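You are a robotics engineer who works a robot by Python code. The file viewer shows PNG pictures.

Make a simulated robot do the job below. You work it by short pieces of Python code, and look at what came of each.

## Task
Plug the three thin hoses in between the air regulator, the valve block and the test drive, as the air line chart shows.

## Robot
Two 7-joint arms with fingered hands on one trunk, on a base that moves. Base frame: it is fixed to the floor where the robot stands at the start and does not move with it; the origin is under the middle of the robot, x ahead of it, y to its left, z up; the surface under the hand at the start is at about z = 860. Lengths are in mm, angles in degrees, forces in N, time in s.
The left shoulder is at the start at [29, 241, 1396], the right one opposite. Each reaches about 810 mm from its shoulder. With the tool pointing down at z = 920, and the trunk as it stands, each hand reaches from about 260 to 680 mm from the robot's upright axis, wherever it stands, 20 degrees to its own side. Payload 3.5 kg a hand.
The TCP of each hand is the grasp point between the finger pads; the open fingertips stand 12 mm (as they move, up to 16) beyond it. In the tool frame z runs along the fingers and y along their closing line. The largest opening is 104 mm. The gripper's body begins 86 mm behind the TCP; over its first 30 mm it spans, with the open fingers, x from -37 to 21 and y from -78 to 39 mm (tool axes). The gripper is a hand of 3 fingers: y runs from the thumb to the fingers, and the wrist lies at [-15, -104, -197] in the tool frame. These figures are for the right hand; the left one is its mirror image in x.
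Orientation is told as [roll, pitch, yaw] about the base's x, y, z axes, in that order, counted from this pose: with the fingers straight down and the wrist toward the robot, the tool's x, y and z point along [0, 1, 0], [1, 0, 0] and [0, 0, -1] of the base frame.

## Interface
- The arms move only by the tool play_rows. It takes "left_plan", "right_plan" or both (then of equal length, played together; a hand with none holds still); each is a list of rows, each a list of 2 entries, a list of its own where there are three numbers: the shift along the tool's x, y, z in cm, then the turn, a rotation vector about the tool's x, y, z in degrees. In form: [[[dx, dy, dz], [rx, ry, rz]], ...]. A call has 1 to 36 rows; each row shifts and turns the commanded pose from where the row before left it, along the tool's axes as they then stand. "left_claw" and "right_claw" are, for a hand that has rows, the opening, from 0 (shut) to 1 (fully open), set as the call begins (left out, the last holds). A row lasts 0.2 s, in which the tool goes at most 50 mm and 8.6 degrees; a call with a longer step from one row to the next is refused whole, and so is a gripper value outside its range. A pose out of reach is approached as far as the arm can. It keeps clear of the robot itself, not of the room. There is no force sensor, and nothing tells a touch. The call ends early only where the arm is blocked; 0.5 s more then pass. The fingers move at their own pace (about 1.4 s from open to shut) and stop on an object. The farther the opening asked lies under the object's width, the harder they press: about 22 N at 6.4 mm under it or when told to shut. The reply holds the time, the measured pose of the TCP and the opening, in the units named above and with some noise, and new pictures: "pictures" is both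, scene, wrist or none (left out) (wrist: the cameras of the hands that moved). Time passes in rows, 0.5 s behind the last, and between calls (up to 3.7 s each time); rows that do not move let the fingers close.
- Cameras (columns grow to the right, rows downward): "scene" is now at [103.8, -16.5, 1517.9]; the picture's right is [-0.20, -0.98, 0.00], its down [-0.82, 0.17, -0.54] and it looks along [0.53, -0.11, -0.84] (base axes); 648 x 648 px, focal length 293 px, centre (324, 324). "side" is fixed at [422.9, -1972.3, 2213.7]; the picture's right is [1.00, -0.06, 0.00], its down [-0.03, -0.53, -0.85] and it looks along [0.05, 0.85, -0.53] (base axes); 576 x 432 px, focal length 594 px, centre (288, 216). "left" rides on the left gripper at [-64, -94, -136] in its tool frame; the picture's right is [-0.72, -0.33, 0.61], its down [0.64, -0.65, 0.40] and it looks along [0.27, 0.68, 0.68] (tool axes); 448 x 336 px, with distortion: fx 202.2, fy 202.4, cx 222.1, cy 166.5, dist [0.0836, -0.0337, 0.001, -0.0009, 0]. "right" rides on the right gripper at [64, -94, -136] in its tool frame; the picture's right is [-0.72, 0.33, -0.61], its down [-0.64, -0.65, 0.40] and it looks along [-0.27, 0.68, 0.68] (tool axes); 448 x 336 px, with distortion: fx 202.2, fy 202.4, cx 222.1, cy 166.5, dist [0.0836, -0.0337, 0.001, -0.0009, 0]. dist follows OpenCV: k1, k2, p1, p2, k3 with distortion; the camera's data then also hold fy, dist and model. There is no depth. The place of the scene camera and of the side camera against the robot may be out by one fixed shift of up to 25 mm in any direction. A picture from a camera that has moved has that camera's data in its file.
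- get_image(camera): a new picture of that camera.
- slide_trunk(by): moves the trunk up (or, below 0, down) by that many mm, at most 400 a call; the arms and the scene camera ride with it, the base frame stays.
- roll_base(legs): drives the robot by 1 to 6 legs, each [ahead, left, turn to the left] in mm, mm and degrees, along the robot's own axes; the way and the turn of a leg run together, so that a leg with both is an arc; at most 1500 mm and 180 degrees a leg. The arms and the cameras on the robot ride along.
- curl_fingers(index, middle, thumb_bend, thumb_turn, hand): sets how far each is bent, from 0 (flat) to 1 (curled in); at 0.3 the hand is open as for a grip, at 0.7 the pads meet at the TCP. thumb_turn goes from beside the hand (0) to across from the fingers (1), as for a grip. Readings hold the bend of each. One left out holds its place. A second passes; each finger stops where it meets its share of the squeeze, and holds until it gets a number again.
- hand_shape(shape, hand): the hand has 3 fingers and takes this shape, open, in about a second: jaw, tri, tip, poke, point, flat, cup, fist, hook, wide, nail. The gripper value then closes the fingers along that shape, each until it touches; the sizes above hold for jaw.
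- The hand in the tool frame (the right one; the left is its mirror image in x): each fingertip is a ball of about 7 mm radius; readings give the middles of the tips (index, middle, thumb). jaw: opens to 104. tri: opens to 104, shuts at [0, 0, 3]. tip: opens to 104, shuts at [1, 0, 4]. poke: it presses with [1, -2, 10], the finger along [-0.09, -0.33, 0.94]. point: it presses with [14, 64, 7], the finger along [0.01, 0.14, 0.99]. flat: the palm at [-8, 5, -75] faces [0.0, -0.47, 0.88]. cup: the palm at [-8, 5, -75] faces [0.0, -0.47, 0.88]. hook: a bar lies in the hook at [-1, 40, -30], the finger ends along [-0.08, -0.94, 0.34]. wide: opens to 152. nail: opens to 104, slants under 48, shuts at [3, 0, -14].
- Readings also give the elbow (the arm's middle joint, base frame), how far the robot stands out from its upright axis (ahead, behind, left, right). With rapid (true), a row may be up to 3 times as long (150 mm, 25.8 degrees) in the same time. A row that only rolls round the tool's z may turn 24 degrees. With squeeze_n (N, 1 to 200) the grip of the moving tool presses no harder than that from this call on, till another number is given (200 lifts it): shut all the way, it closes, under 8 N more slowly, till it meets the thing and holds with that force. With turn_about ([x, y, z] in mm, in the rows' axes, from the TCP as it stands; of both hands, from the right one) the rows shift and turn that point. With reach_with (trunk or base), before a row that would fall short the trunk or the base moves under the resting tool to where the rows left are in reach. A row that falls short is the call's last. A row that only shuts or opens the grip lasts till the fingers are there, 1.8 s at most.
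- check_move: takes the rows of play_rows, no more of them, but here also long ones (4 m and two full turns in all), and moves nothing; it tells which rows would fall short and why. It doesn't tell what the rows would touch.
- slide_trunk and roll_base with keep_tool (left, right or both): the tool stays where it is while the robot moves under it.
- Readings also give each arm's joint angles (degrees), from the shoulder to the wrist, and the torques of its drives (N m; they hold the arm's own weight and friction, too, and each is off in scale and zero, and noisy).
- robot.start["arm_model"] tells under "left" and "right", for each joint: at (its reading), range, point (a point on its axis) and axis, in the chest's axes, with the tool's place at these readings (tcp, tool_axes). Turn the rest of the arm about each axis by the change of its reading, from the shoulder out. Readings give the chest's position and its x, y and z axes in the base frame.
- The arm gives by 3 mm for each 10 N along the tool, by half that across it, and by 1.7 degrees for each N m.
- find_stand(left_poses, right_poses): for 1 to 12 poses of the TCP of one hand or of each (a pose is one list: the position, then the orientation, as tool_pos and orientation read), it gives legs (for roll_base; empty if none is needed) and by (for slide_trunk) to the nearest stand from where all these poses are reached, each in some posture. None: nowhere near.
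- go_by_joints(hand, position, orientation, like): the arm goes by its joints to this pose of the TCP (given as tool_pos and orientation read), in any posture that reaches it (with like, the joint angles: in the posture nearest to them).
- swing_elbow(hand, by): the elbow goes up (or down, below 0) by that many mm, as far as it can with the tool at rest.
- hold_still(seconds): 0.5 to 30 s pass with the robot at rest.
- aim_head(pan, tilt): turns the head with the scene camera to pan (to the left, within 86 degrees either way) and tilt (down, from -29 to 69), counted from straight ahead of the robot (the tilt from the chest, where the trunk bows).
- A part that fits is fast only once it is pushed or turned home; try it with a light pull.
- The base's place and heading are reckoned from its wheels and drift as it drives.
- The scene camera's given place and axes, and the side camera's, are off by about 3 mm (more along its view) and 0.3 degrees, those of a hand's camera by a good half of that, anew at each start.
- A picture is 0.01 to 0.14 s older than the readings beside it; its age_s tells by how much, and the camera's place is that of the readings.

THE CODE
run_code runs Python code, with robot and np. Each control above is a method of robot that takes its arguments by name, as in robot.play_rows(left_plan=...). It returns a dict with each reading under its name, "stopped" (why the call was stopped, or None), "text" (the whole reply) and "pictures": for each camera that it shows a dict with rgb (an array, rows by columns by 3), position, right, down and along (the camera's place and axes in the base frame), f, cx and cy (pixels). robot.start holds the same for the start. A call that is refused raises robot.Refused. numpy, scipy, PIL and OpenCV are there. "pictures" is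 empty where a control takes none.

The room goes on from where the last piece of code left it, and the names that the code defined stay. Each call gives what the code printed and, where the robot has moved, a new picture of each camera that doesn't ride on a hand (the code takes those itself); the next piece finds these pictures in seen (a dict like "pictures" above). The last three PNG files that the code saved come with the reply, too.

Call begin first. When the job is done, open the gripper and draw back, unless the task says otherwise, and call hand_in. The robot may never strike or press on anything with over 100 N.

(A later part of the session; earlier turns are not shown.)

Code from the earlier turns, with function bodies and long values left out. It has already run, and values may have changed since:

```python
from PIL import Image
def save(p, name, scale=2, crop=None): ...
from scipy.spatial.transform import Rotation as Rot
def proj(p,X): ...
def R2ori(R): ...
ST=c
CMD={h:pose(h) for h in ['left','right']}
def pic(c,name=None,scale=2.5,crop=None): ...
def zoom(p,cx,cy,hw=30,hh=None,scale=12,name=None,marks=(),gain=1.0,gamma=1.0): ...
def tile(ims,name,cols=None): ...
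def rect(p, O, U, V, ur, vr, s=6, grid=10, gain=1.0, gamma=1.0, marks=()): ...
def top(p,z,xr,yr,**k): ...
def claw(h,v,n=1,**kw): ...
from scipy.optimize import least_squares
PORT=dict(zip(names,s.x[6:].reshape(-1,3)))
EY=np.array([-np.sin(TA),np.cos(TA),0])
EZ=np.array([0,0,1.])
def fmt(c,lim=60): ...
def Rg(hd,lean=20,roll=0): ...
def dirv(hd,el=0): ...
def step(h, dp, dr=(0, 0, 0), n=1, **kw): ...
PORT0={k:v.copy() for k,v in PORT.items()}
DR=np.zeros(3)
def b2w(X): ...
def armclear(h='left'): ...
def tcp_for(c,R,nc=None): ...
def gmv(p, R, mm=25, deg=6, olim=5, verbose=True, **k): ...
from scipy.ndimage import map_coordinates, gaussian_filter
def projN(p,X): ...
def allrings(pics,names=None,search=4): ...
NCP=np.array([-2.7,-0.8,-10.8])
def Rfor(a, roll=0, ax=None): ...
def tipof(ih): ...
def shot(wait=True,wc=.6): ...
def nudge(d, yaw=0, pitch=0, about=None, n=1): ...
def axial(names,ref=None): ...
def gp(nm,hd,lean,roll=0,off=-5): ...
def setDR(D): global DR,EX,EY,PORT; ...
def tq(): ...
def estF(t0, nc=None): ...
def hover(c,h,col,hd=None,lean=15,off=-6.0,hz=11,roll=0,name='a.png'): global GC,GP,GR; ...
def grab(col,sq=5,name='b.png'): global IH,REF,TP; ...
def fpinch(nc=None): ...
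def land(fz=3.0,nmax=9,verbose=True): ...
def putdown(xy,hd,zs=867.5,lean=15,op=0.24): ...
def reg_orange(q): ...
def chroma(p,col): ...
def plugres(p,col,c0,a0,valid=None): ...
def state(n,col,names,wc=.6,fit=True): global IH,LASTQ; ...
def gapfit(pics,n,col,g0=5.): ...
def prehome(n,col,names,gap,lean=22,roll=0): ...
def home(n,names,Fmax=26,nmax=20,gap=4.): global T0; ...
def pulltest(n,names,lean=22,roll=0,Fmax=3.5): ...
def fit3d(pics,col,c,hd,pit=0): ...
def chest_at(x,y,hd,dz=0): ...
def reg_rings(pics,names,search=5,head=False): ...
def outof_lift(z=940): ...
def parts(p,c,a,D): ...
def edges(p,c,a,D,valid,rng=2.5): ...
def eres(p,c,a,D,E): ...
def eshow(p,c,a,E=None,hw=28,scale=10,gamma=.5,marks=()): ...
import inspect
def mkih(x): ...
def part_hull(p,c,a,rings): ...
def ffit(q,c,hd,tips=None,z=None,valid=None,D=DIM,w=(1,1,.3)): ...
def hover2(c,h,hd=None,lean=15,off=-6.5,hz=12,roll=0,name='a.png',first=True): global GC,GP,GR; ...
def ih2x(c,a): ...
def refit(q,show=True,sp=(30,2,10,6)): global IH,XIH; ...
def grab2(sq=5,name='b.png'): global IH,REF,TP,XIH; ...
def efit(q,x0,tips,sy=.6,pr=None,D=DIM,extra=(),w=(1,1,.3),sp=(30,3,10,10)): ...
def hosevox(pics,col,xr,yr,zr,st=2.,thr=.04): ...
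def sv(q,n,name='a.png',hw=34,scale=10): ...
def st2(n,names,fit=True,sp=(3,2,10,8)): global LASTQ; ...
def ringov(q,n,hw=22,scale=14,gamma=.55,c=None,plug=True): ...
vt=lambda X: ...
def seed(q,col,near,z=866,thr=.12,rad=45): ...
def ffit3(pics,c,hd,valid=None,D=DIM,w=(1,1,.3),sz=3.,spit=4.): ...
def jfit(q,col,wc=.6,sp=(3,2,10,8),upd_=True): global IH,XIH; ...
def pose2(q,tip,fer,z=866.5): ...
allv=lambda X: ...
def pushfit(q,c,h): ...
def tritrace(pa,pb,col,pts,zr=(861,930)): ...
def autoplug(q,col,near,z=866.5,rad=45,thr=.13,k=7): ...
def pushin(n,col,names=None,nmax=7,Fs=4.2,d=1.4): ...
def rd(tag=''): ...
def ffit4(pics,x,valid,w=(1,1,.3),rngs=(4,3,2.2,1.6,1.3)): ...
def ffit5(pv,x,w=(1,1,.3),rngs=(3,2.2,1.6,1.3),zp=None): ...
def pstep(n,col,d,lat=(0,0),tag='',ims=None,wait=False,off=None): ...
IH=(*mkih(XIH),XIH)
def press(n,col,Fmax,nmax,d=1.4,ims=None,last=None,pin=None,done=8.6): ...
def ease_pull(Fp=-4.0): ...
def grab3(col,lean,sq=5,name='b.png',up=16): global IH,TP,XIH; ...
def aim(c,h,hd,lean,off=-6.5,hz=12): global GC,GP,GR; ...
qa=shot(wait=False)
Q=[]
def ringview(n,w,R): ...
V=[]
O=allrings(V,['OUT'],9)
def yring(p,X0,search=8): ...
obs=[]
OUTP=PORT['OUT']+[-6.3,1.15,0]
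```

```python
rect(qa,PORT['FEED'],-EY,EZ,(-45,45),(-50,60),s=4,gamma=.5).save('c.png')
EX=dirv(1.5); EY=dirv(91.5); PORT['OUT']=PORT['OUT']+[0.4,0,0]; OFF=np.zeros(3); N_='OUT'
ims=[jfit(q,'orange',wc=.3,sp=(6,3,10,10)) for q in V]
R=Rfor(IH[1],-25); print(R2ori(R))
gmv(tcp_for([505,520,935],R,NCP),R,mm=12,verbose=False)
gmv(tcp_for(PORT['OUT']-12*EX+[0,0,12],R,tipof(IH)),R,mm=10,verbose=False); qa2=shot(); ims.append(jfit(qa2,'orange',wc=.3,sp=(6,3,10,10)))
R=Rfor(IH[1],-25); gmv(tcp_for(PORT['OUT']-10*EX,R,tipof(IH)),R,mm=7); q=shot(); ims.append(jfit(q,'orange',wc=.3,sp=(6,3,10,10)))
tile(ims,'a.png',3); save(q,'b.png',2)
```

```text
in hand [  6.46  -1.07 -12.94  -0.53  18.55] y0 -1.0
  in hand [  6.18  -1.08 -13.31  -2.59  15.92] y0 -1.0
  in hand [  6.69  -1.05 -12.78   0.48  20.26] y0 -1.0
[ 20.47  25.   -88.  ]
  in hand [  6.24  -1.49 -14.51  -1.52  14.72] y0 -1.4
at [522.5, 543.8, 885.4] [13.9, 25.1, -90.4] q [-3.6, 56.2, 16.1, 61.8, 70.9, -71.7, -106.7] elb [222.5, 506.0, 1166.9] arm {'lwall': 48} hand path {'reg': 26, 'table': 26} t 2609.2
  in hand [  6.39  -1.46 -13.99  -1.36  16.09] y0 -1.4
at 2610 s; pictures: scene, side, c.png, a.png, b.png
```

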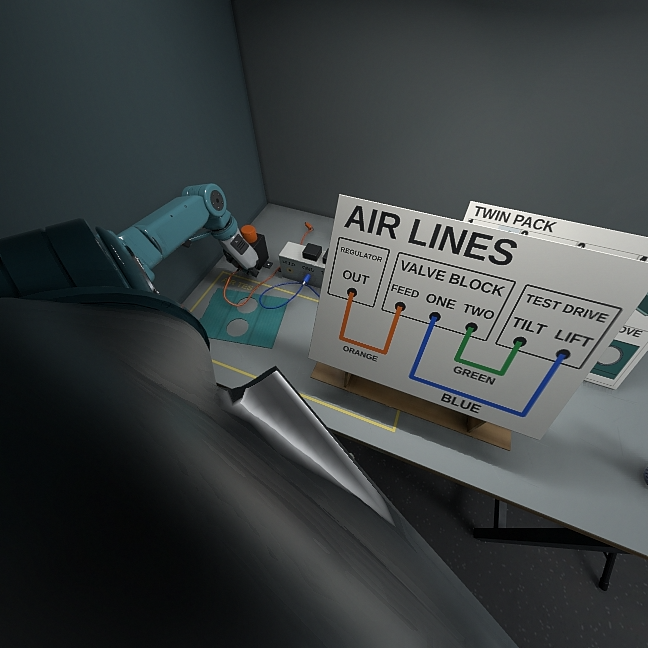

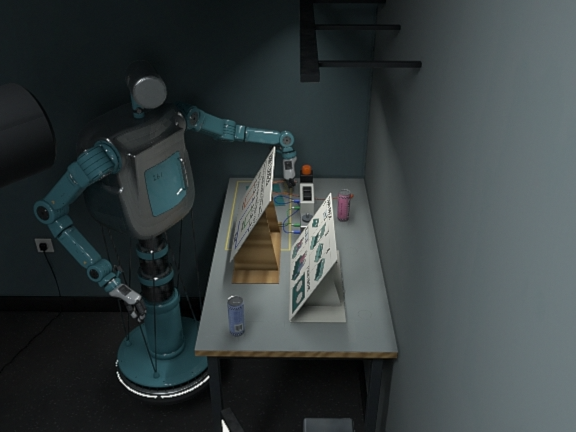

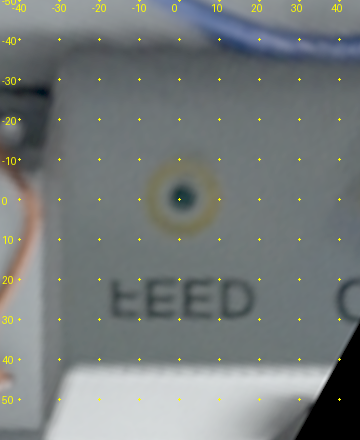

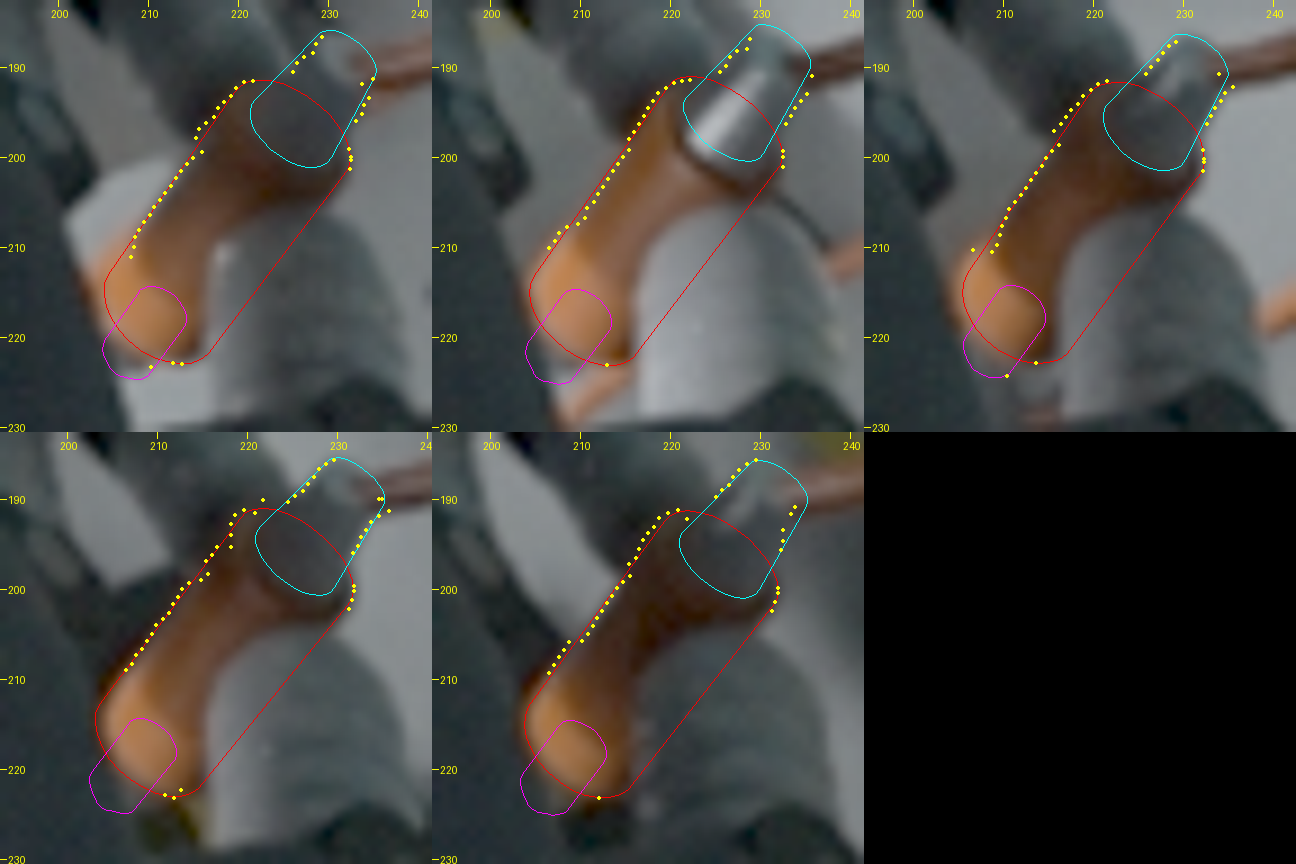

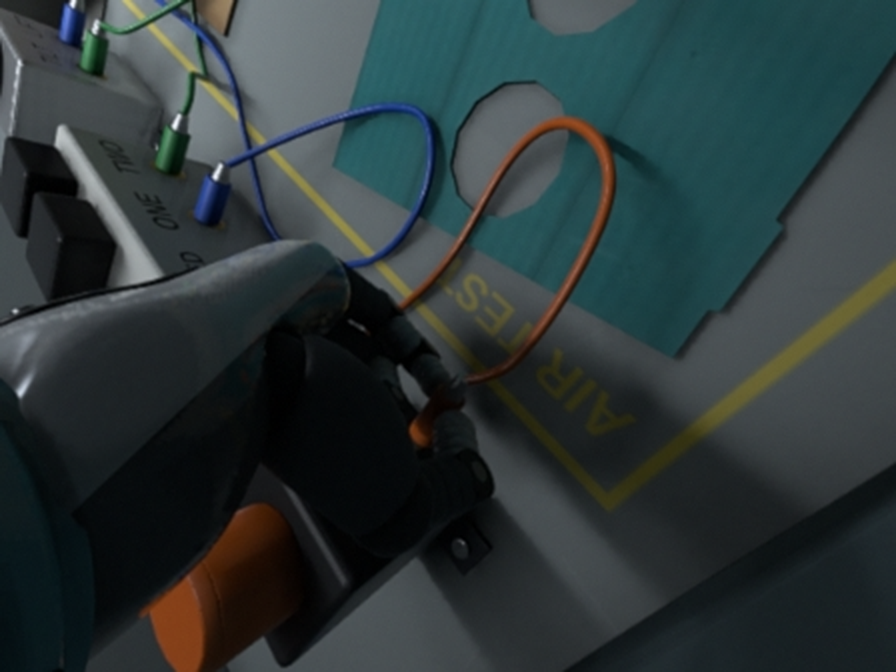

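```python
XIH=np.array([6.4,-1.3,-13.6,-1.,16.8]); IH=(*mkih(XIH),XIH); T0=tq()
e,yp,q=st2('OUT',None,fit=False)
nudge([-5.0-e[0],-.6*e[1],-.6*e[2]],-.7*yp[0],-.7*yp[1],n=2); e1,yp,q=st2('OUT',None,fit=False); ims=[ringov(q,'OUT',hw=18,scale=12,c=(210,220),gamma=.45)]
nudge([2.8,0,0]); e2,yp,q=st2('OUT',None,fit=False); ims+=[ringov(q,'OUT',hw=18,scale=12,c=(210,220),gamma=.45),zoom(q,210,220,18,scale=12,gamma=.45)]
jfit(q,'orange',wc=.3,upd_=False); tile(ims,'a.png',3)
```

```text
tip [-10.23   1.56  -3.94] yaw/pitch [ 0.22 -2.21] cmd-P [ 0.64 -1.24  1.99] fix None w 8.8 F -0.1 thumb [-2.7, -14.3, -15.0]
tip [-4.09 -0.66 -0.82] yaw/pitch [ 0.2  -0.81] cmd-P [-0.27  0.05  1.17] fix None w 8.8 F 0.1 thumb [-2.7, -14.3, -15.0]
tip [-2.53 -0.4  -1.14] yaw/pitch [ 0.22 -0.79] cmd-P [ 0.97 -0.16  1.5 ] fix None w 8.8 F 0.1 thumb [-2.7, -14.3, -15.0]
  in hand [  6.06  -1.47 -14.54  -0.93  15.63] y0 -1.4
at 2613 s; pictures: scene, side, a.png
```

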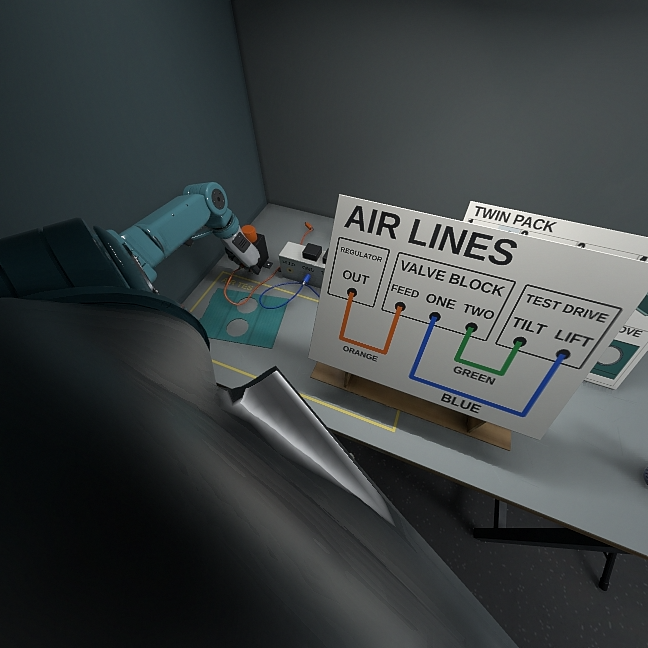

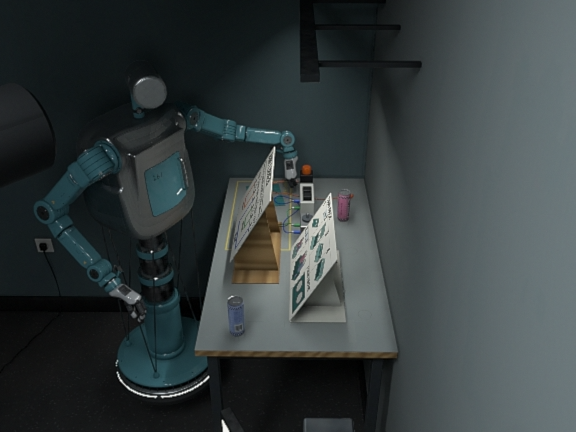

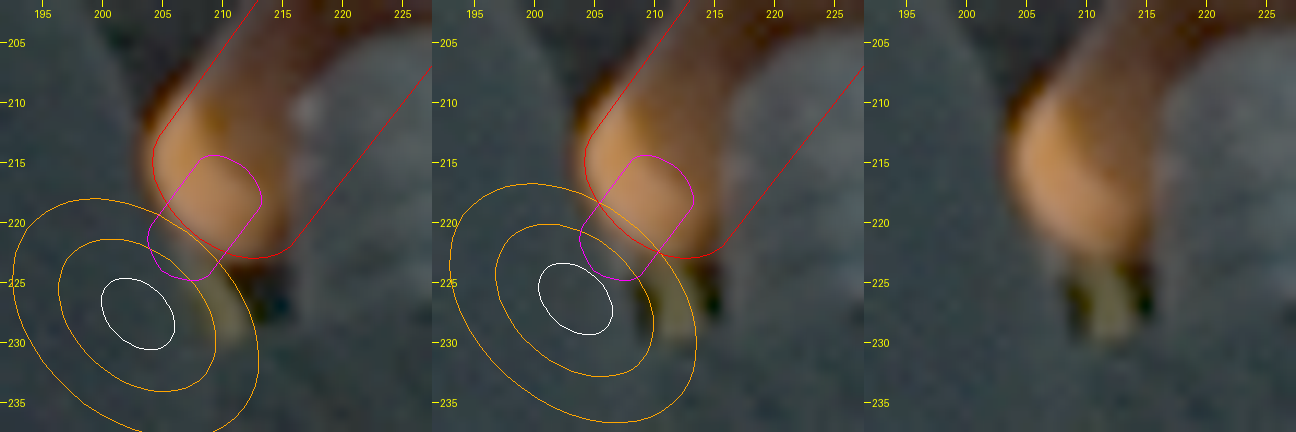

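```python
def press(n,col,Fmax,nmax,d=1.4,ims=None,last=None,pin=None,u=(1,1),stopclick=False):
    u=np.array(u,float)/np.linalg.norm(u); nn=np.array([u[1],-u[0]]); L=[]; a=last if last is not None else np.zeros(2); pin=np.zeros(3) if pin is None else pin
    for i in range(nmax):
        o=a@nn; lat=np.clip(.5*22*np.radians(o)*nn-.35*(pin[1:]@u)*u,-.8,.8)
        F,F3,e,pin,a=pstep(n,col,d,tuple(lat),ims=ims); L.append((F,e[0],pin[0]))
        if F>Fmax or XIH[2]>-8.0 or XIH[0]<1.5 or abs(a@nn)>9: break
    return L,a,pin
_ps=inspect.getsource(pstep).replace("a=np.degrees(R_@IH[1]);","a=R_@IH[1]; a=np.degrees([a@EX,a@EY,a[2]]);").replace("    print(tag","    e=np.array([e@EX,e@EY,e[2]]); pin=np.array([pin@EX,pin@EY,pin[2]])\n    print(tag"); exec(_ps)
T0=tq(); ims=[]; nudge([1.0,.5,.6],0,.8)
for i in range(5):
    F,F3,e,pin,a=pstep('OUT','orange',1.4,ims=ims)
    if F>2.4: break
tile(ims,'a.png',4); zoom(shot(wait=False),214,216,18,scale=14,gamma=.45).save('b.png')
```

```text
F 0.3 [ 0.4  0.1 -0.2] tip [-0.5 -0.4  1.1] pinch [-28.1  -0.5  -0.1] dir [0.3 2.6] ih [  6.1  -1.6 -14.6  -2.1  14.8] w 8.8
 F 1.3 [ 1.4 -0.2 -0.2] tip [-0.4  0.5  2.3] pinch [-27.5   0.6  -0. ] dir [-0.1  4.9] ih [  5.7  -1.6 -14.6  -2.8  12.5] w 8.9
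 F 2.2 [ 2.5  0.  -0.6] tip [-0.1  1.   3.5] pinch [-26.9   0.3   0.5] dir [1.5 6.4] ih [  5.6  -1.7 -14.7  -4.8  11.9] w 8.9
 F 3.8 [ 4.1 -0.4 -0.3] tip [0.  0.2 4.5] pinch [-26.2   0.3  -0.1] dir [-0.2  9.9] ih [  5.1  -1.8 -14.1  -4.8   7.9] w 8.6
at 2615 s; pictures: scene, side, a.png, b.png
```

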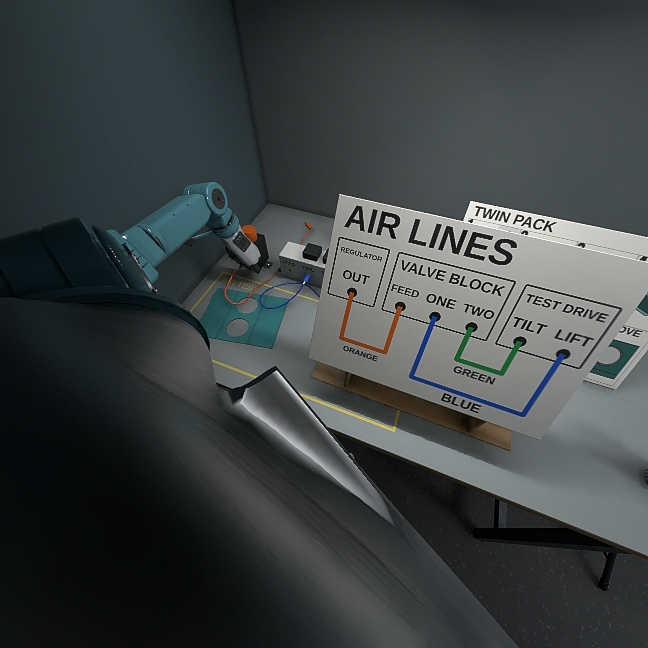

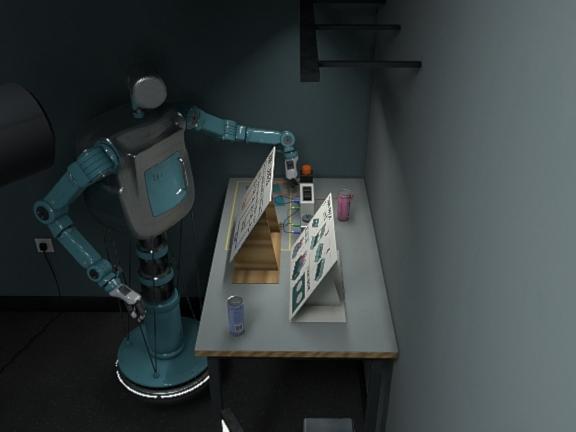

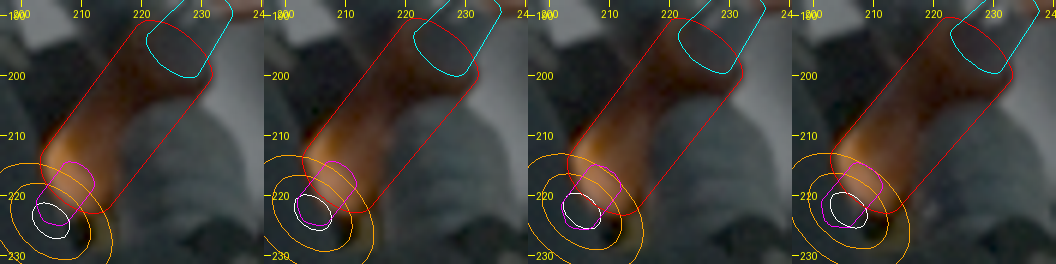

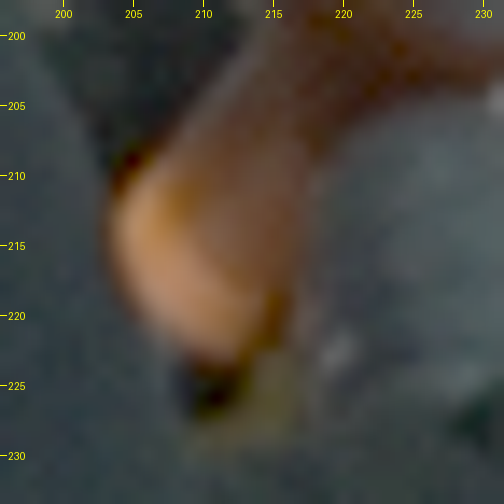

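```python
qF=shot(wait=False); nudge([-7,0,0],n=3); ims=[]; F,F3,e,pin,a=pstep('OUT','orange',0,ims=ims,wait=True,tag='back'); q=shot(wait=False)
nudge([-12,0,14],n=3); q2=shot(); i2=jfit(q2,'orange',wc=.15,sp=(6,3,10,10))
tile([zoom(V[1],219,207,24,scale=9,gamma=.45),zoom(qF,219,207,24,scale=9,gamma=.45),zoom(q,219,207,24,scale=9,gamma=.45),i2],'a.png',4)
```

```text
back F 0.1 [0.  0.2 0.5] tip [-3.2  0.2  3.6] pinch [-30.1   0.3  -0. ] dir [-0.   7.7] ih [  5.7  -1.4 -13.9  -4.   10. ] w 8.6
  in hand [  6.33  -1.48 -13.81  -8.51   4.93] y0 -1.4
at 2618 s; pictures: scene, side, a.png
```

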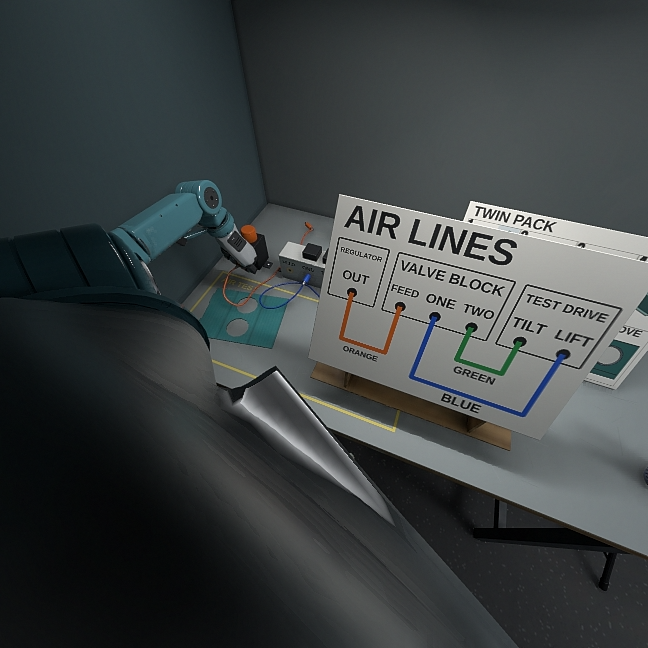

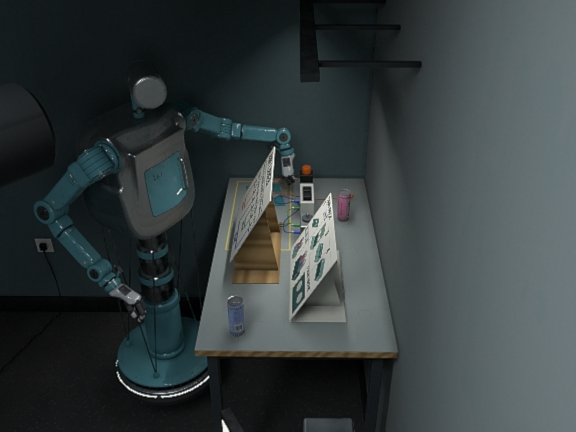

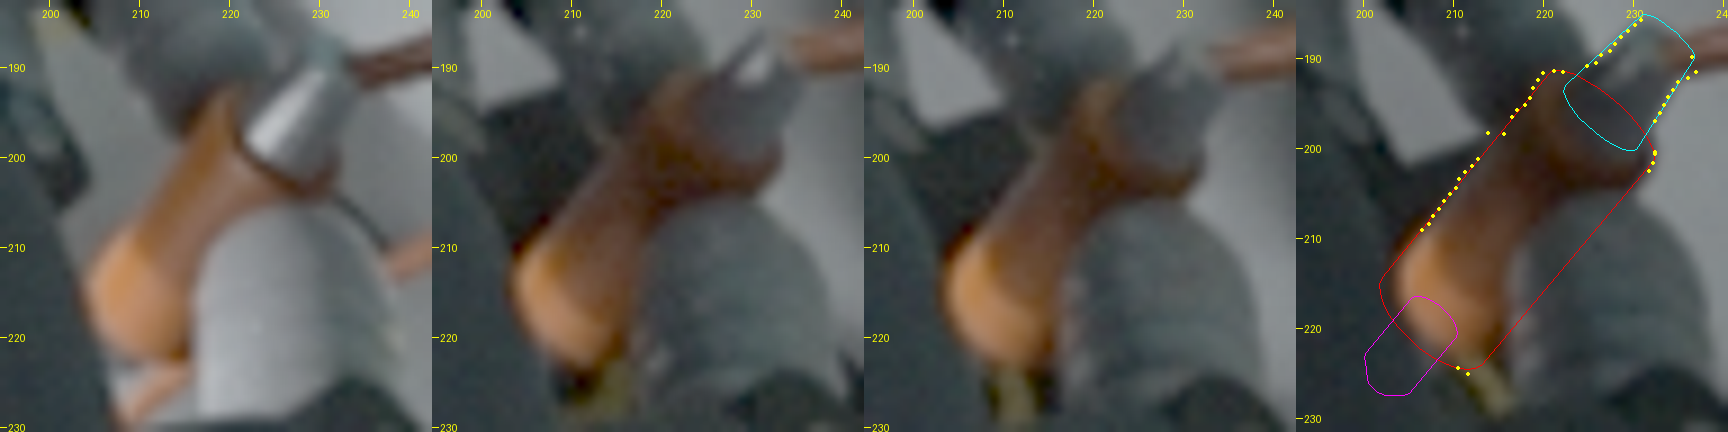

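```python
XIH=np.array([6.2,-1.3,-13.6,-2.,15.]); IH=(*mkih(XIH),XIH); V2=[]
gmv(tcp_for([505,520,935],Rg(0,17,-24),NCP),Rg(0,17,-24),mm=12,verbose=False)
for w,hd,lean,roll in [([522,494,990],0,14,-26),([520,488,985],0,12,-24),([500,478,920],0,20,-10),([496,476,915],0,22,-8)]:
    R=Rg(hd,lean,roll); rv=ringview('OUT',w,R); print(rv); gmv(tcp_for(w,R,NCP),R,mm=12,verbose=False); V2.append(shot())
obs=[]
for q in V+V2:
    d,s_=yring(q,PORT['OUT'],4); print(d,round(s_,2)); obs.append((q,np.array(proj(q,PORT['OUT']))+d))
for wz in (0.01,10):
    s=least_squares(lambda d:np.r_[np.concatenate([np.array(proj(q,PORT['OUT']+d))-uv for q,uv in obs]),d[2]*wz],np.zeros(3)); print('shift',s.x,s.fun.round(1))
ims=[]
for q in V2: XIH=np.array([6.2,-1.3,-13.6,-2.,15.]); ims.append(jfit(q,'orange',wc=.3,sp=(6,3,10,10)))
tile(ims,'a.png',4)
```

```text
(array([274., 233.]), 10.7, 0.48, array([-0.48, -0.03,  0.88]), 258, 52)
(array([274., 245.]), 7.6, 0.48, array([-0.48, -0.04,  0.88]), 254, 49)
(array([245., 304.]), 20.3, 0.76, array([-0.77,  0.07,  0.64]), 204, 49)
(array([241., 312.]), 25.8, 0.8, array([-0.81,  0.08,  0.59]), 203, 44)
[ 0.4 -0.6] 0.68
[0.1 0.2] 0.74
[ 0.1 -0.2] 0.77
[-0.4 -0.6] 0.65
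[ 0.3 -0.2] 0.64
[0.5 1.1] 0.81
[0.3 1.5] 0.83
shift [-0.48  0.32  0.41] [-0.1  0.7  0.2  0.1  0.1  0.5  0.8  0.7  0.1  0.3 -0.3 -0.7 -0.2 -1.1  0. ]
shift [-0.11  0.32  0.  ] [-0.1  0.8  0.2  0.   0.2  0.5  0.7  0.8 -0.   0.4 -0.2 -0.7 -0.  -1.1  0. ]
  in hand [  6.08  -1.45 -13.5   -1.93  15.96] y0 -1.4
  in hand [  6.16  -1.4  -13.17  -0.7   17.49] y0 -1.4
  in hand [  6.69  -1.23 -13.41   1.67  17.22] y0 -1.2
  in hand [  6.5   -1.23 -13.56   1.19  16.72] y0 -1.2
at 2626 s; pictures: scene, side, a.png
```

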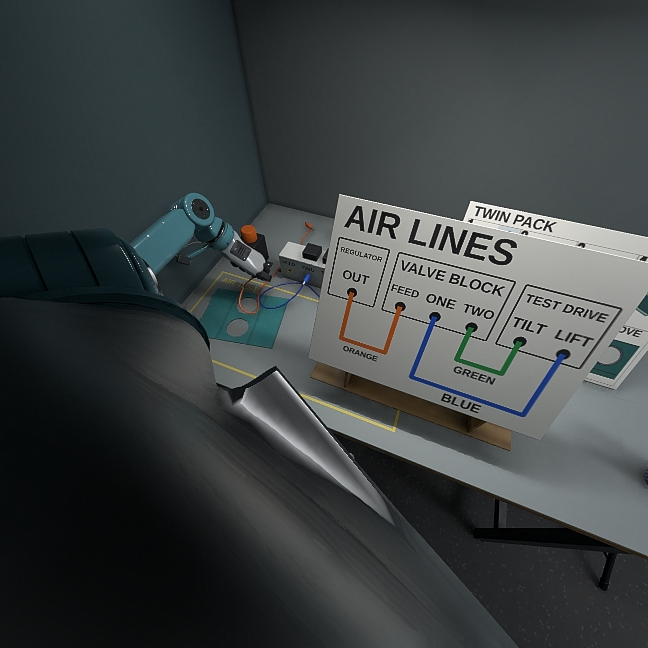

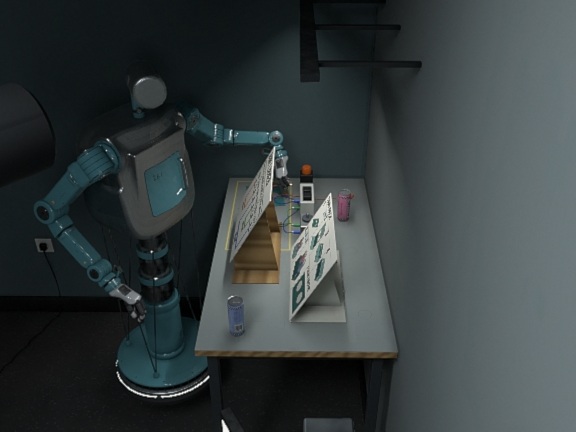

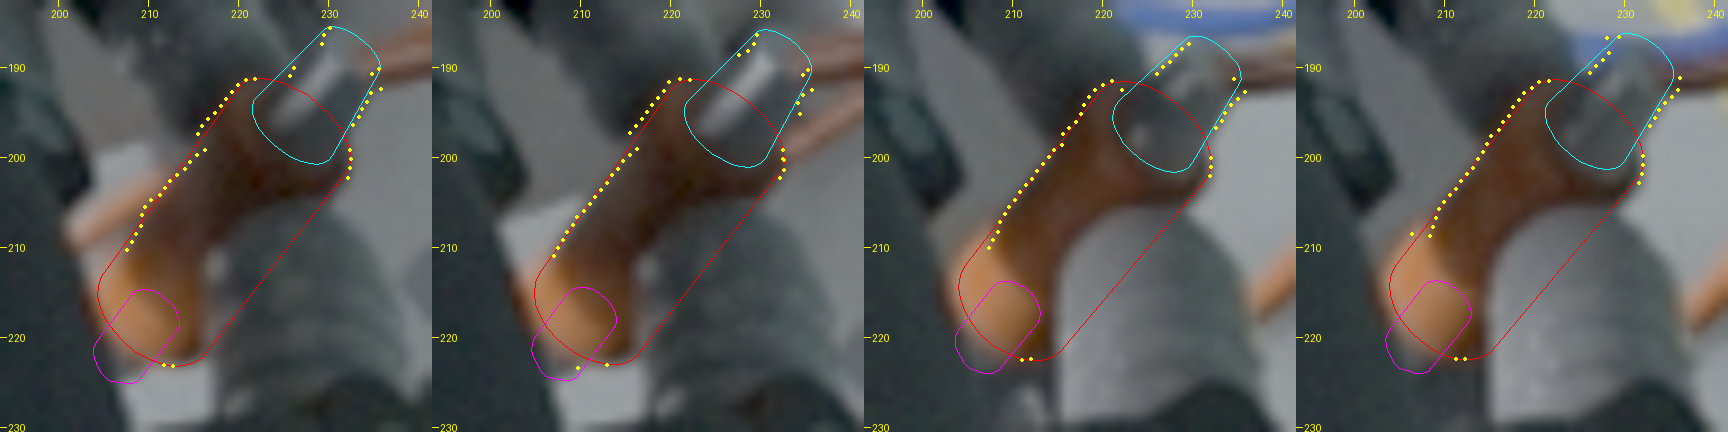

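```python
PORT['OUT']=PORT['OUT']+[-.5,.3,.4]; OFF=np.array([0,0.,.9])
XIH=np.array([6.3,-1.3,-13.4,-.3,16.8]); IH=(*mkih(XIH),XIH); XR=XIH.copy()
_j=inspect.getsource(jfit).replace("(x[4]-pr[4])/sp[3]*.5]","(x[4]-pr[4])/sp[3]*.5,0 if XR is None else (.53*(x[3]-XR[3])+.85*(x[4]-XR[4]))*1.5]"); exec(_j)
R=Rfor(IH[1],-25); gmv(tcp_for([508,520,930],R,NCP),R,mm=12,verbose=False)
gmv(tcp_for(PORT['OUT']+OFF-14*EX+[0,0,5],R,tipof(IH)),R,mm=10,verbose=False); gmv(tcp_for(PORT['OUT']+OFF-8*EX+[0,0,1.2],R,tipof(IH)),R,mm=4,verbose=False); T0=tq()
E_=[]
for i in range(3):
    if i: nudge([1.8,0,0])
    q=shot(wc=0); P_,R_=q['tool']; e=P_+R_@tipof(IH)-PORT['OUT']-OFF; E_.append(e-1.8*i*EX); print(e,np.degrees(R_@IH[1]-EX))
e=np.mean(E_,0)+3.6*EX; print('mean',e); nudge([-2.0-e@EX,-e@EY,-e[2]]); T0=tq(); ims=[]
for i in range(6):
    F,F3,e,pin,a=pstep('OUT','orange',1.4,ims=ims)
    if F>3.2: break
tile(ims,'a.png',4)
```

```text
[-7.32 -0.03 -0.79] [ 0.01 -0.32 -0.25]
[-6.48  1.02 -0.24] [ 0.01 -0.37 -0.29]
[-4.09  0.42 -1.02] [ 0.01 -0.32 -0.22]
mean [-4.16  0.52 -0.68]
 F 0.5 [ 0.6 -0.2 -0. ] tip [-0.9 -0.6  0.6] pinch [-28.4  -0.2   0.7] dir [-0.8 -0.1] ih [  6.   -1.4 -13.8   0.   16.6] w 7.7
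 F 1.7 [ 1.8 -0.2 -0.2] tip [-0.3 -0.4 -0.1] pinch [-27.7   0.4  -0.1] dir [-1.8 -0.1] ih [  5.9  -1.4 -13.7   0.9  16. ] w 7.7
 F 3.0 [ 3.1 -0.1  0.1] tip [ 1.3 -0.7 -0. ] pinch [-25.6   0.4  -0.1] dir [-2.4  0. ] ih [  5.4  -1.4 -13.6   1.5  15.7] w 8.1
 F 3.3 [ 3.3 -0.2  0.5] tip [ 1.6 -0.1  0.9] pinch [-25.    0.7   0.9] dir [-1.6 -0. ] ih [  5.2  -1.5 -13.7   0.8  16.1] w 8.0
at 2634 s; pictures: scene, side, a.png
```

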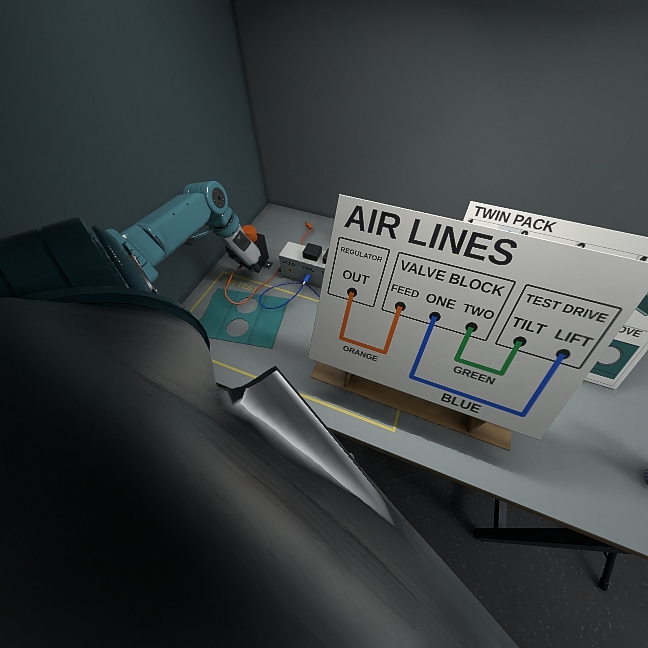

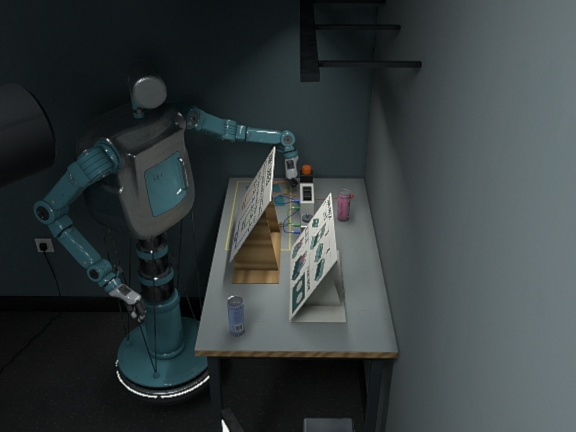

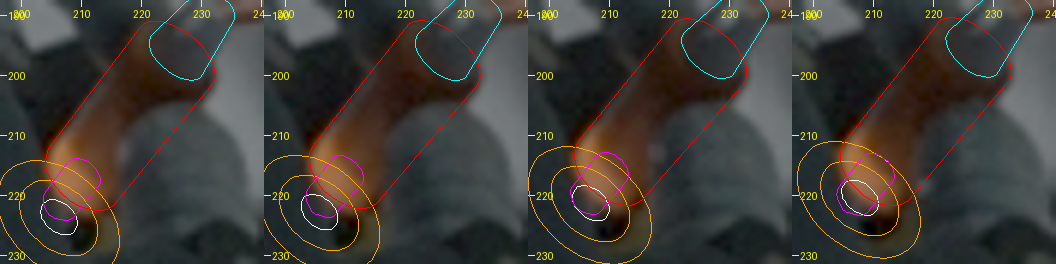

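```python
UO=(.13,.99); ims=[]; claw('left',0.0,squeeze_n=13); F,F3,e,pin,a=pstep('OUT','orange',0,(-.3,0),ims=ims,tag='sq13')
L,a,pin=press('OUT','orange',7.5,6,ims=ims,last=a,pin=pin*[1,1,0],u=UO); tile(ims,'a.png',4); zoom(shot(wait=False),214,216,18,scale=14,gamma=.45).save('b.png')
```

```text
sq13 F 3.3 [ 3.4 -0.   0.1] tip [ 2.  -0.9  0.6] pinch [-25.1   0.1   0.6] dir [-2.2  0. ] ih [  5.6  -1.3 -13.9   1.2  15.8] w 7.4
 F 4.2 [ 4.5 -0.3 -0.5] tip [2.  0.1 1.2] pinch [-24.8   0.5   1.3] dir [-0.8 -0.2] ih [  5.3  -1.4 -14.    0.1  16.5] w 7.0
 F 5.8 [ 6.2 -0.3 -0.7] tip [ 2.4 -0.4  0.6] pinch [-23.8  -0.3   0.8] dir [-0.1 -0.4] ih [  4.6  -1.3 -13.8  -0.6  17. ] w 7.0
 F 6.3 [ 6.6  0.  -0.2] tip [ 3.  -0.9  1.1] pinch [-22.8  -0.3   1.2] dir [-1.2 -0.2] ih [  4.3  -1.4 -13.8   0.4  16.3] w 7.3
 F 7.8 [ 8.3 -0.3 -0.7] tip [ 3.8 -0.5  0.9] pinch [-21.9  -0.4   1. ] dir [-0.1 -0.3] ih [  4.2  -2.1 -14.7  -0.4  16.8] w 7.3
at 2638 s; pictures: scene, side, a.png, b.png
```

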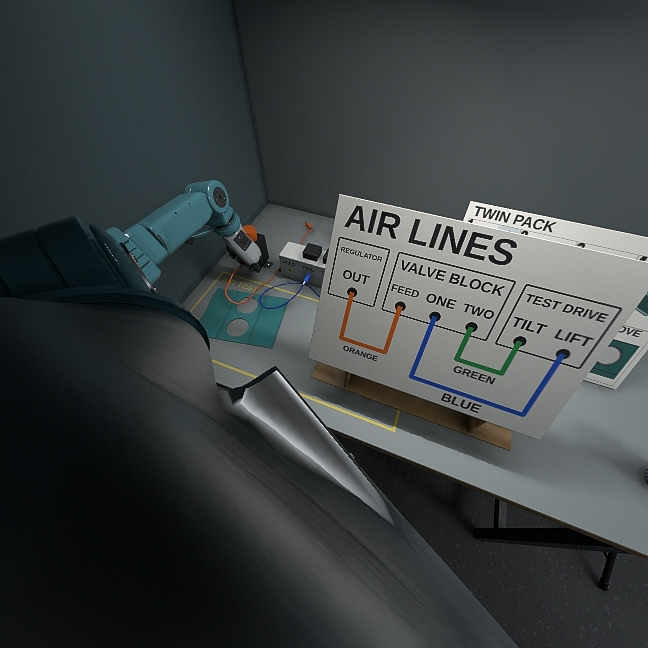

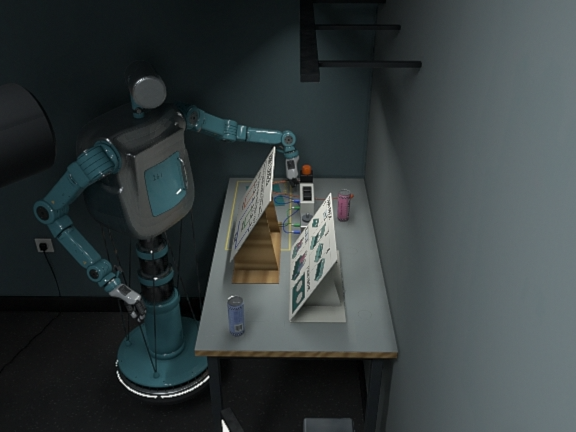

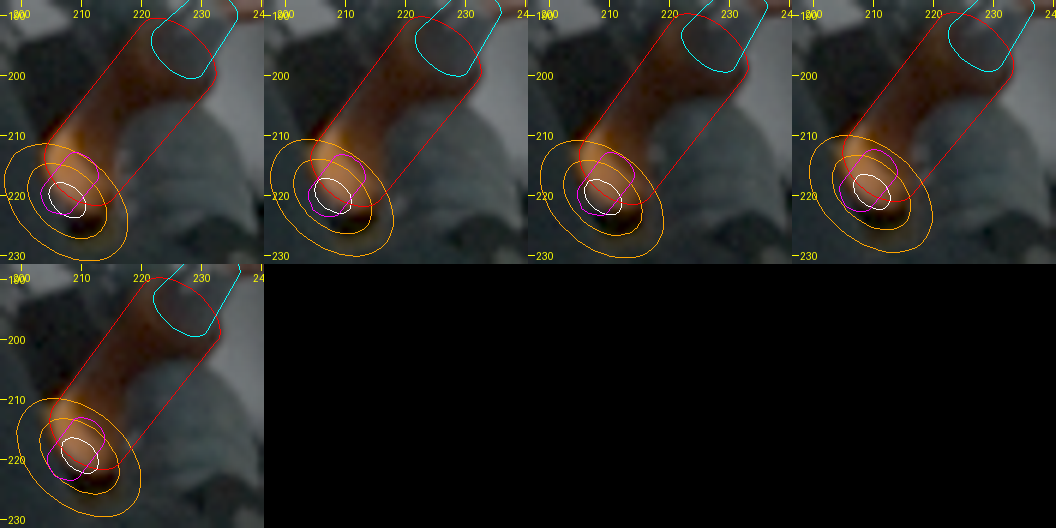

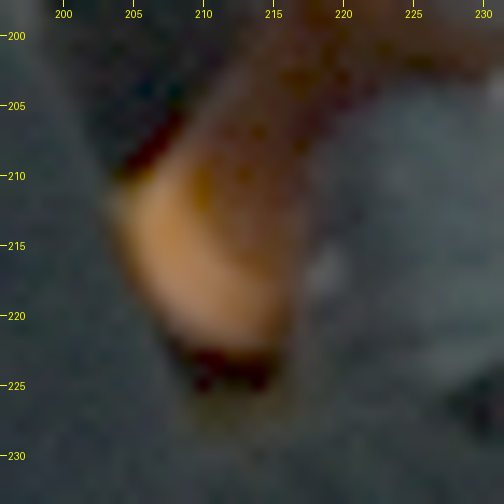

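```python
def leanby(deg):
    global XIH,IH,XR
    p,R=CMD['left']; pt=IH[0]-XIH[0]*IH[1]; R1=R@Rot.from_euler('y',deg,degrees=True).as_matrix()
    step('left',p+R@pt-R1@pt-p,np.degrees(Rot.from_matrix(R1@R.T).as_rotvec()),n=2); XIH[4]+=deg; IH=(*mkih(XIH),XIH)
    if XR is not None: XR[4]+=deg
ims=[]; leanby(3); print(ST['left_orientation'],fmt(armclear(),50)); claw('left',0.0,squeeze_n=22); F,F3,e,pin,a=pstep('OUT','orange',0,ims=ims,tag='sq22')
def press2(n,col,Fmax,nmax,u,ims,last,pin,zb=0.):
    u=np.array(u,float)/np.linalg.norm(u); nn=np.array([u[1],-u[0]]); a=last; L=[]; click=None
    for i in range(nmax):
        lat=np.clip(.5*22*np.radians(a@nn)*nn-.3*(pin[1:]@u-zb)*u,-.8,.8)
        F,F3,e,pin,a=pstep(n,col,1.4,tuple(lat),ims=ims); L.append(F)
        if click is None and len(L)>1 and F<L[-2]-1.0 and L[-2]>10: click=i; print('   click')
        if F>Fmax or XIH[2]>-8.0 or XIH[0]<0.5 or abs(a@nn)>9 or (click is not None and i>=click+2 and F>15.5): break
    return click
ck=press2('OUT','orange',21,13,UO,ims,a,pin,zb=.7); tile(ims,'a.png',5)
```

```text
[19.6, 25.3, -89.0] {}
sq22 F 7.1 [ 7.4 -0.4 -0.1] tip [ 4.5 -1.4 -0.3] pinch [-21.3  -1.3  -0.2] dir [-0.3 -0.2] ih [  4.4  -1.6 -14.3  -0.1  19.7] w 7.2
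 F 10.0 [10.4 -0.4  0.6] tip [ 3.6 -1.2 -1.5] pinch [-21.8  -1.2  -1.3] dir [ 0.2 -0.4] ih [  3.9  -1.3 -14.3  -0.6  20. ] w 7.2
 F 11.6 [11.6  0.3  1.8] tip [ 4.5 -1.  -1. ] pinch [-20.7  -0.9  -0.8] dir [-0.3 -0.4] ih [  3.7  -1.1 -14.1  -0.2  19.8] w 7.2
 F 12.2 [12.4  0.2  1.5] tip [ 4.7 -1.  -1. ] pinch [-20.5  -0.9  -0.8] dir [-0.3 -0.5] ih [  3.6  -1.1 -14.1  -0.1  19.7] w 7.2
 F 13.9 [14.   0.1  2.4] tip [ 5.3 -1.1 -1.2] pinch [-20.   -1.1  -0.9] dir [-0.1 -0.6] ih [  3.8  -0.7 -13.9  -0.4  19.9] w 7.2
 F 13.5 [13.4 -0.3  3. ] tip [ 8.5 -1.  -0.7] pinch [-17.3  -1.3  -0.4] dir [ 0.7 -0.6] ih [  4.3  -1.  -14.1  -1.   20.2] w 7.1
 F 12.8 [12.6  0.6  3.3] tip [ 9.1 -1.   0.2] pinch [-16.6  -1.5   0.5] dir [ 1.1 -0.7] ih [  4.2  -1.3 -14.4  -1.5  20.5] w 7.1
 F 14.9 [14.9  0.   2.9] tip [ 9.  -1.3 -0.3] pinch [-16.3  -1.6  -0. ] dir [ 0.6 -0.7] ih [  3.8  -1.1 -14.1  -1.   20.2] w 7.1
 F 17.4 [17.4  0.3  3.6] tip [10.  -1.2 -1.3] pinch [-15.2  -0.9  -1. ] dir [-0.7 -0.6] ih [  3.7  -1.  -14.1   0.1  19.5] w 7.1
 F 19.7 [19.5  0.7  4.2] tip [10.  -1.  -1.2] pinch [-15.   -0.7  -0.9] dir [-0.8 -0.6] ih [  3.5  -1.2 -14.1   0.1  19.5] w 7.1
 F 21.7 [21.  -0.3  7.1] tip [ 9.7 -1.  -1.2] pinch [-14.9  -0.6  -0.9] dir [-0.9 -0.6] ih [  3.1  -1.2 -13.9   0.2  19.4] w 7.1
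at 2643 s; pictures: scene, side, a.png
```

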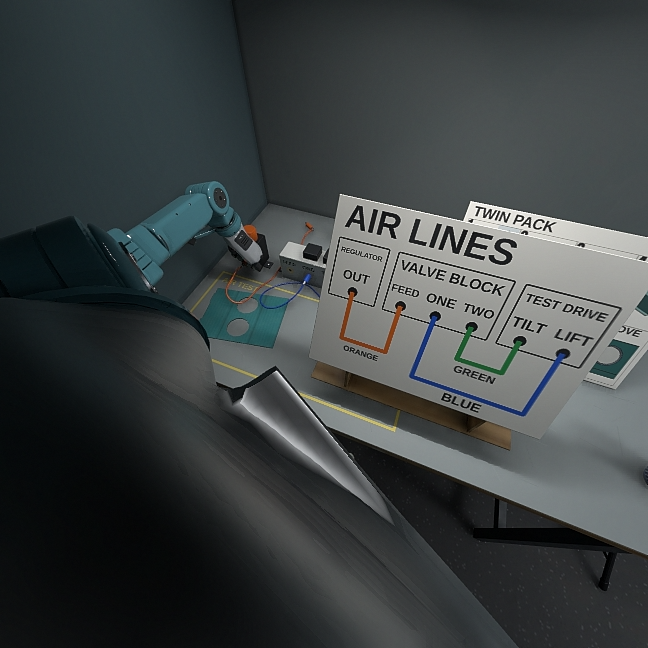

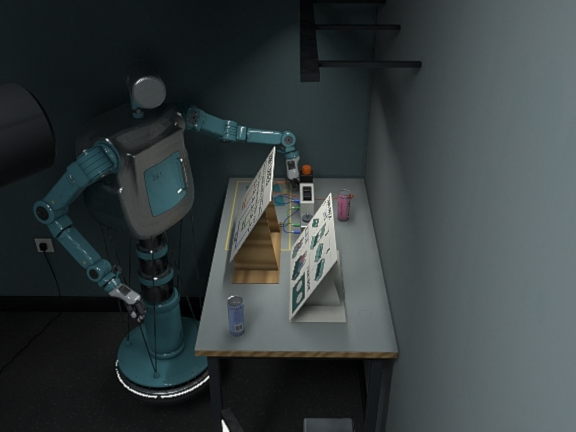

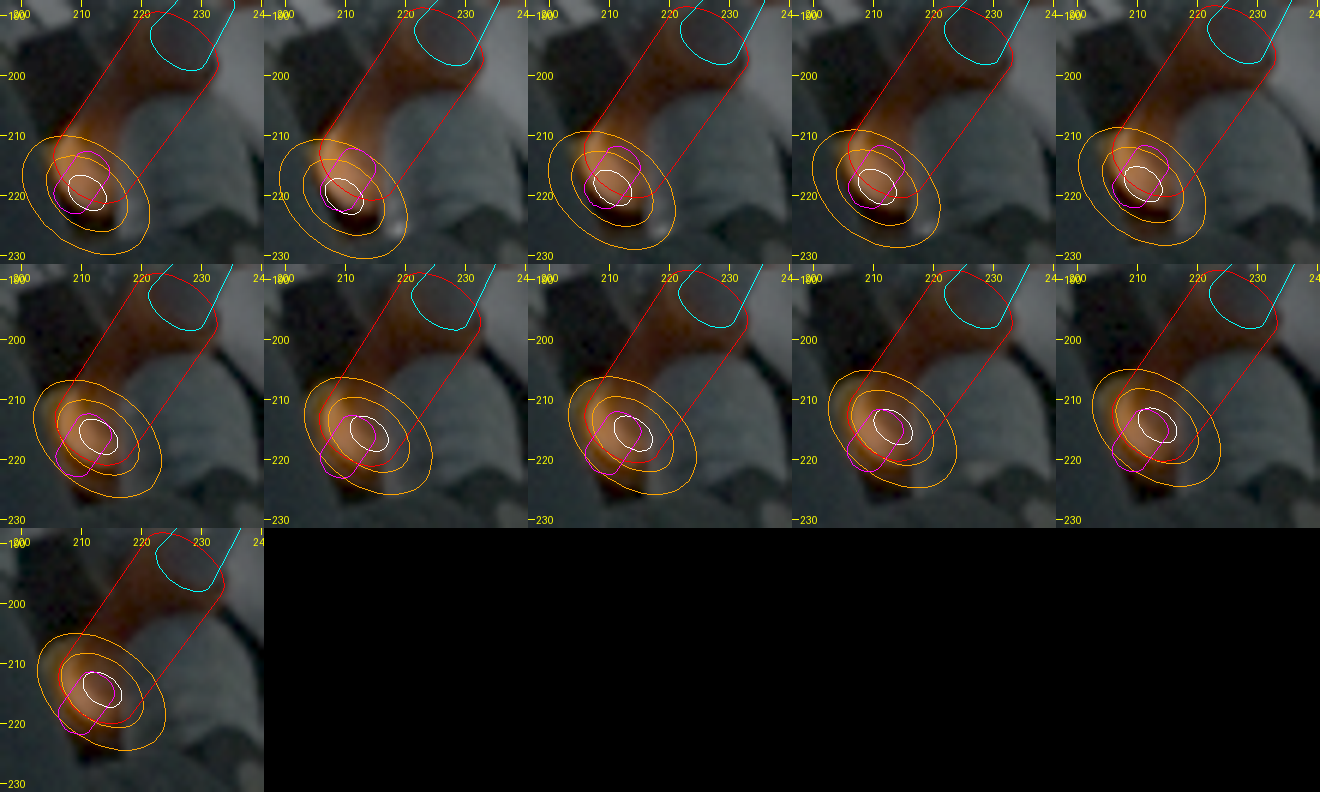

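```python
import inspect
print(N_)
ease_pull()
```

```text
OUT
  F 5.0 [ 3.9 -0.2  5.9] pinch [-16.5  -0.4  -1.6]
  F 2.5 [ 1.7 -0.1  4.4] pinch [-15.8  -1.3  -1.1]
  F 1.4 [ 0.5 -0.5  4.1] pinch [-17.   -0.5  -1.8]
  F -1.4 [-2.4  0.1  4. ] pinch [-17.2  -0.1  -1.2]
  F -3.7 [-4.6 -0.2  3.1] pinch [-17.5  -0.2  -1.3]
  F -5.7 [-6.  -0.5  0.8] pinch [-17.8  -0.4  -1.2]
at 2650 s; pictures: scene, side
```

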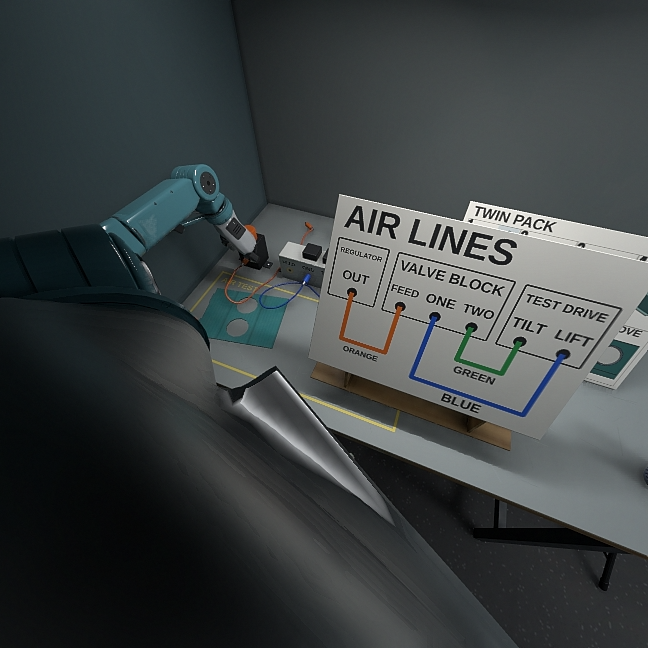

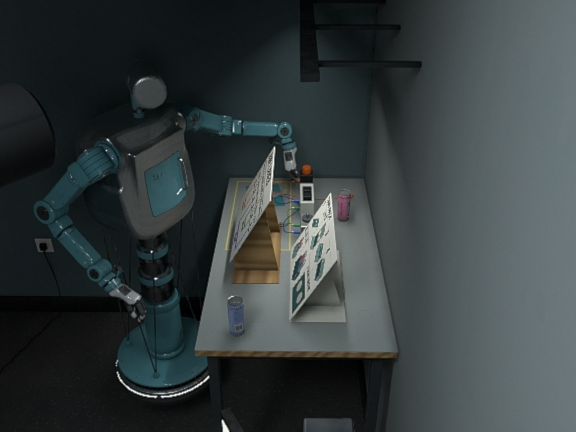

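```python
q=pic('left')
from PIL import Image
Image.fromarray(q['rgb']).resize((1344,1008),Image.LANCZOS).save('a.png')
```

```text
at 2650 s; pictures: a.png
```

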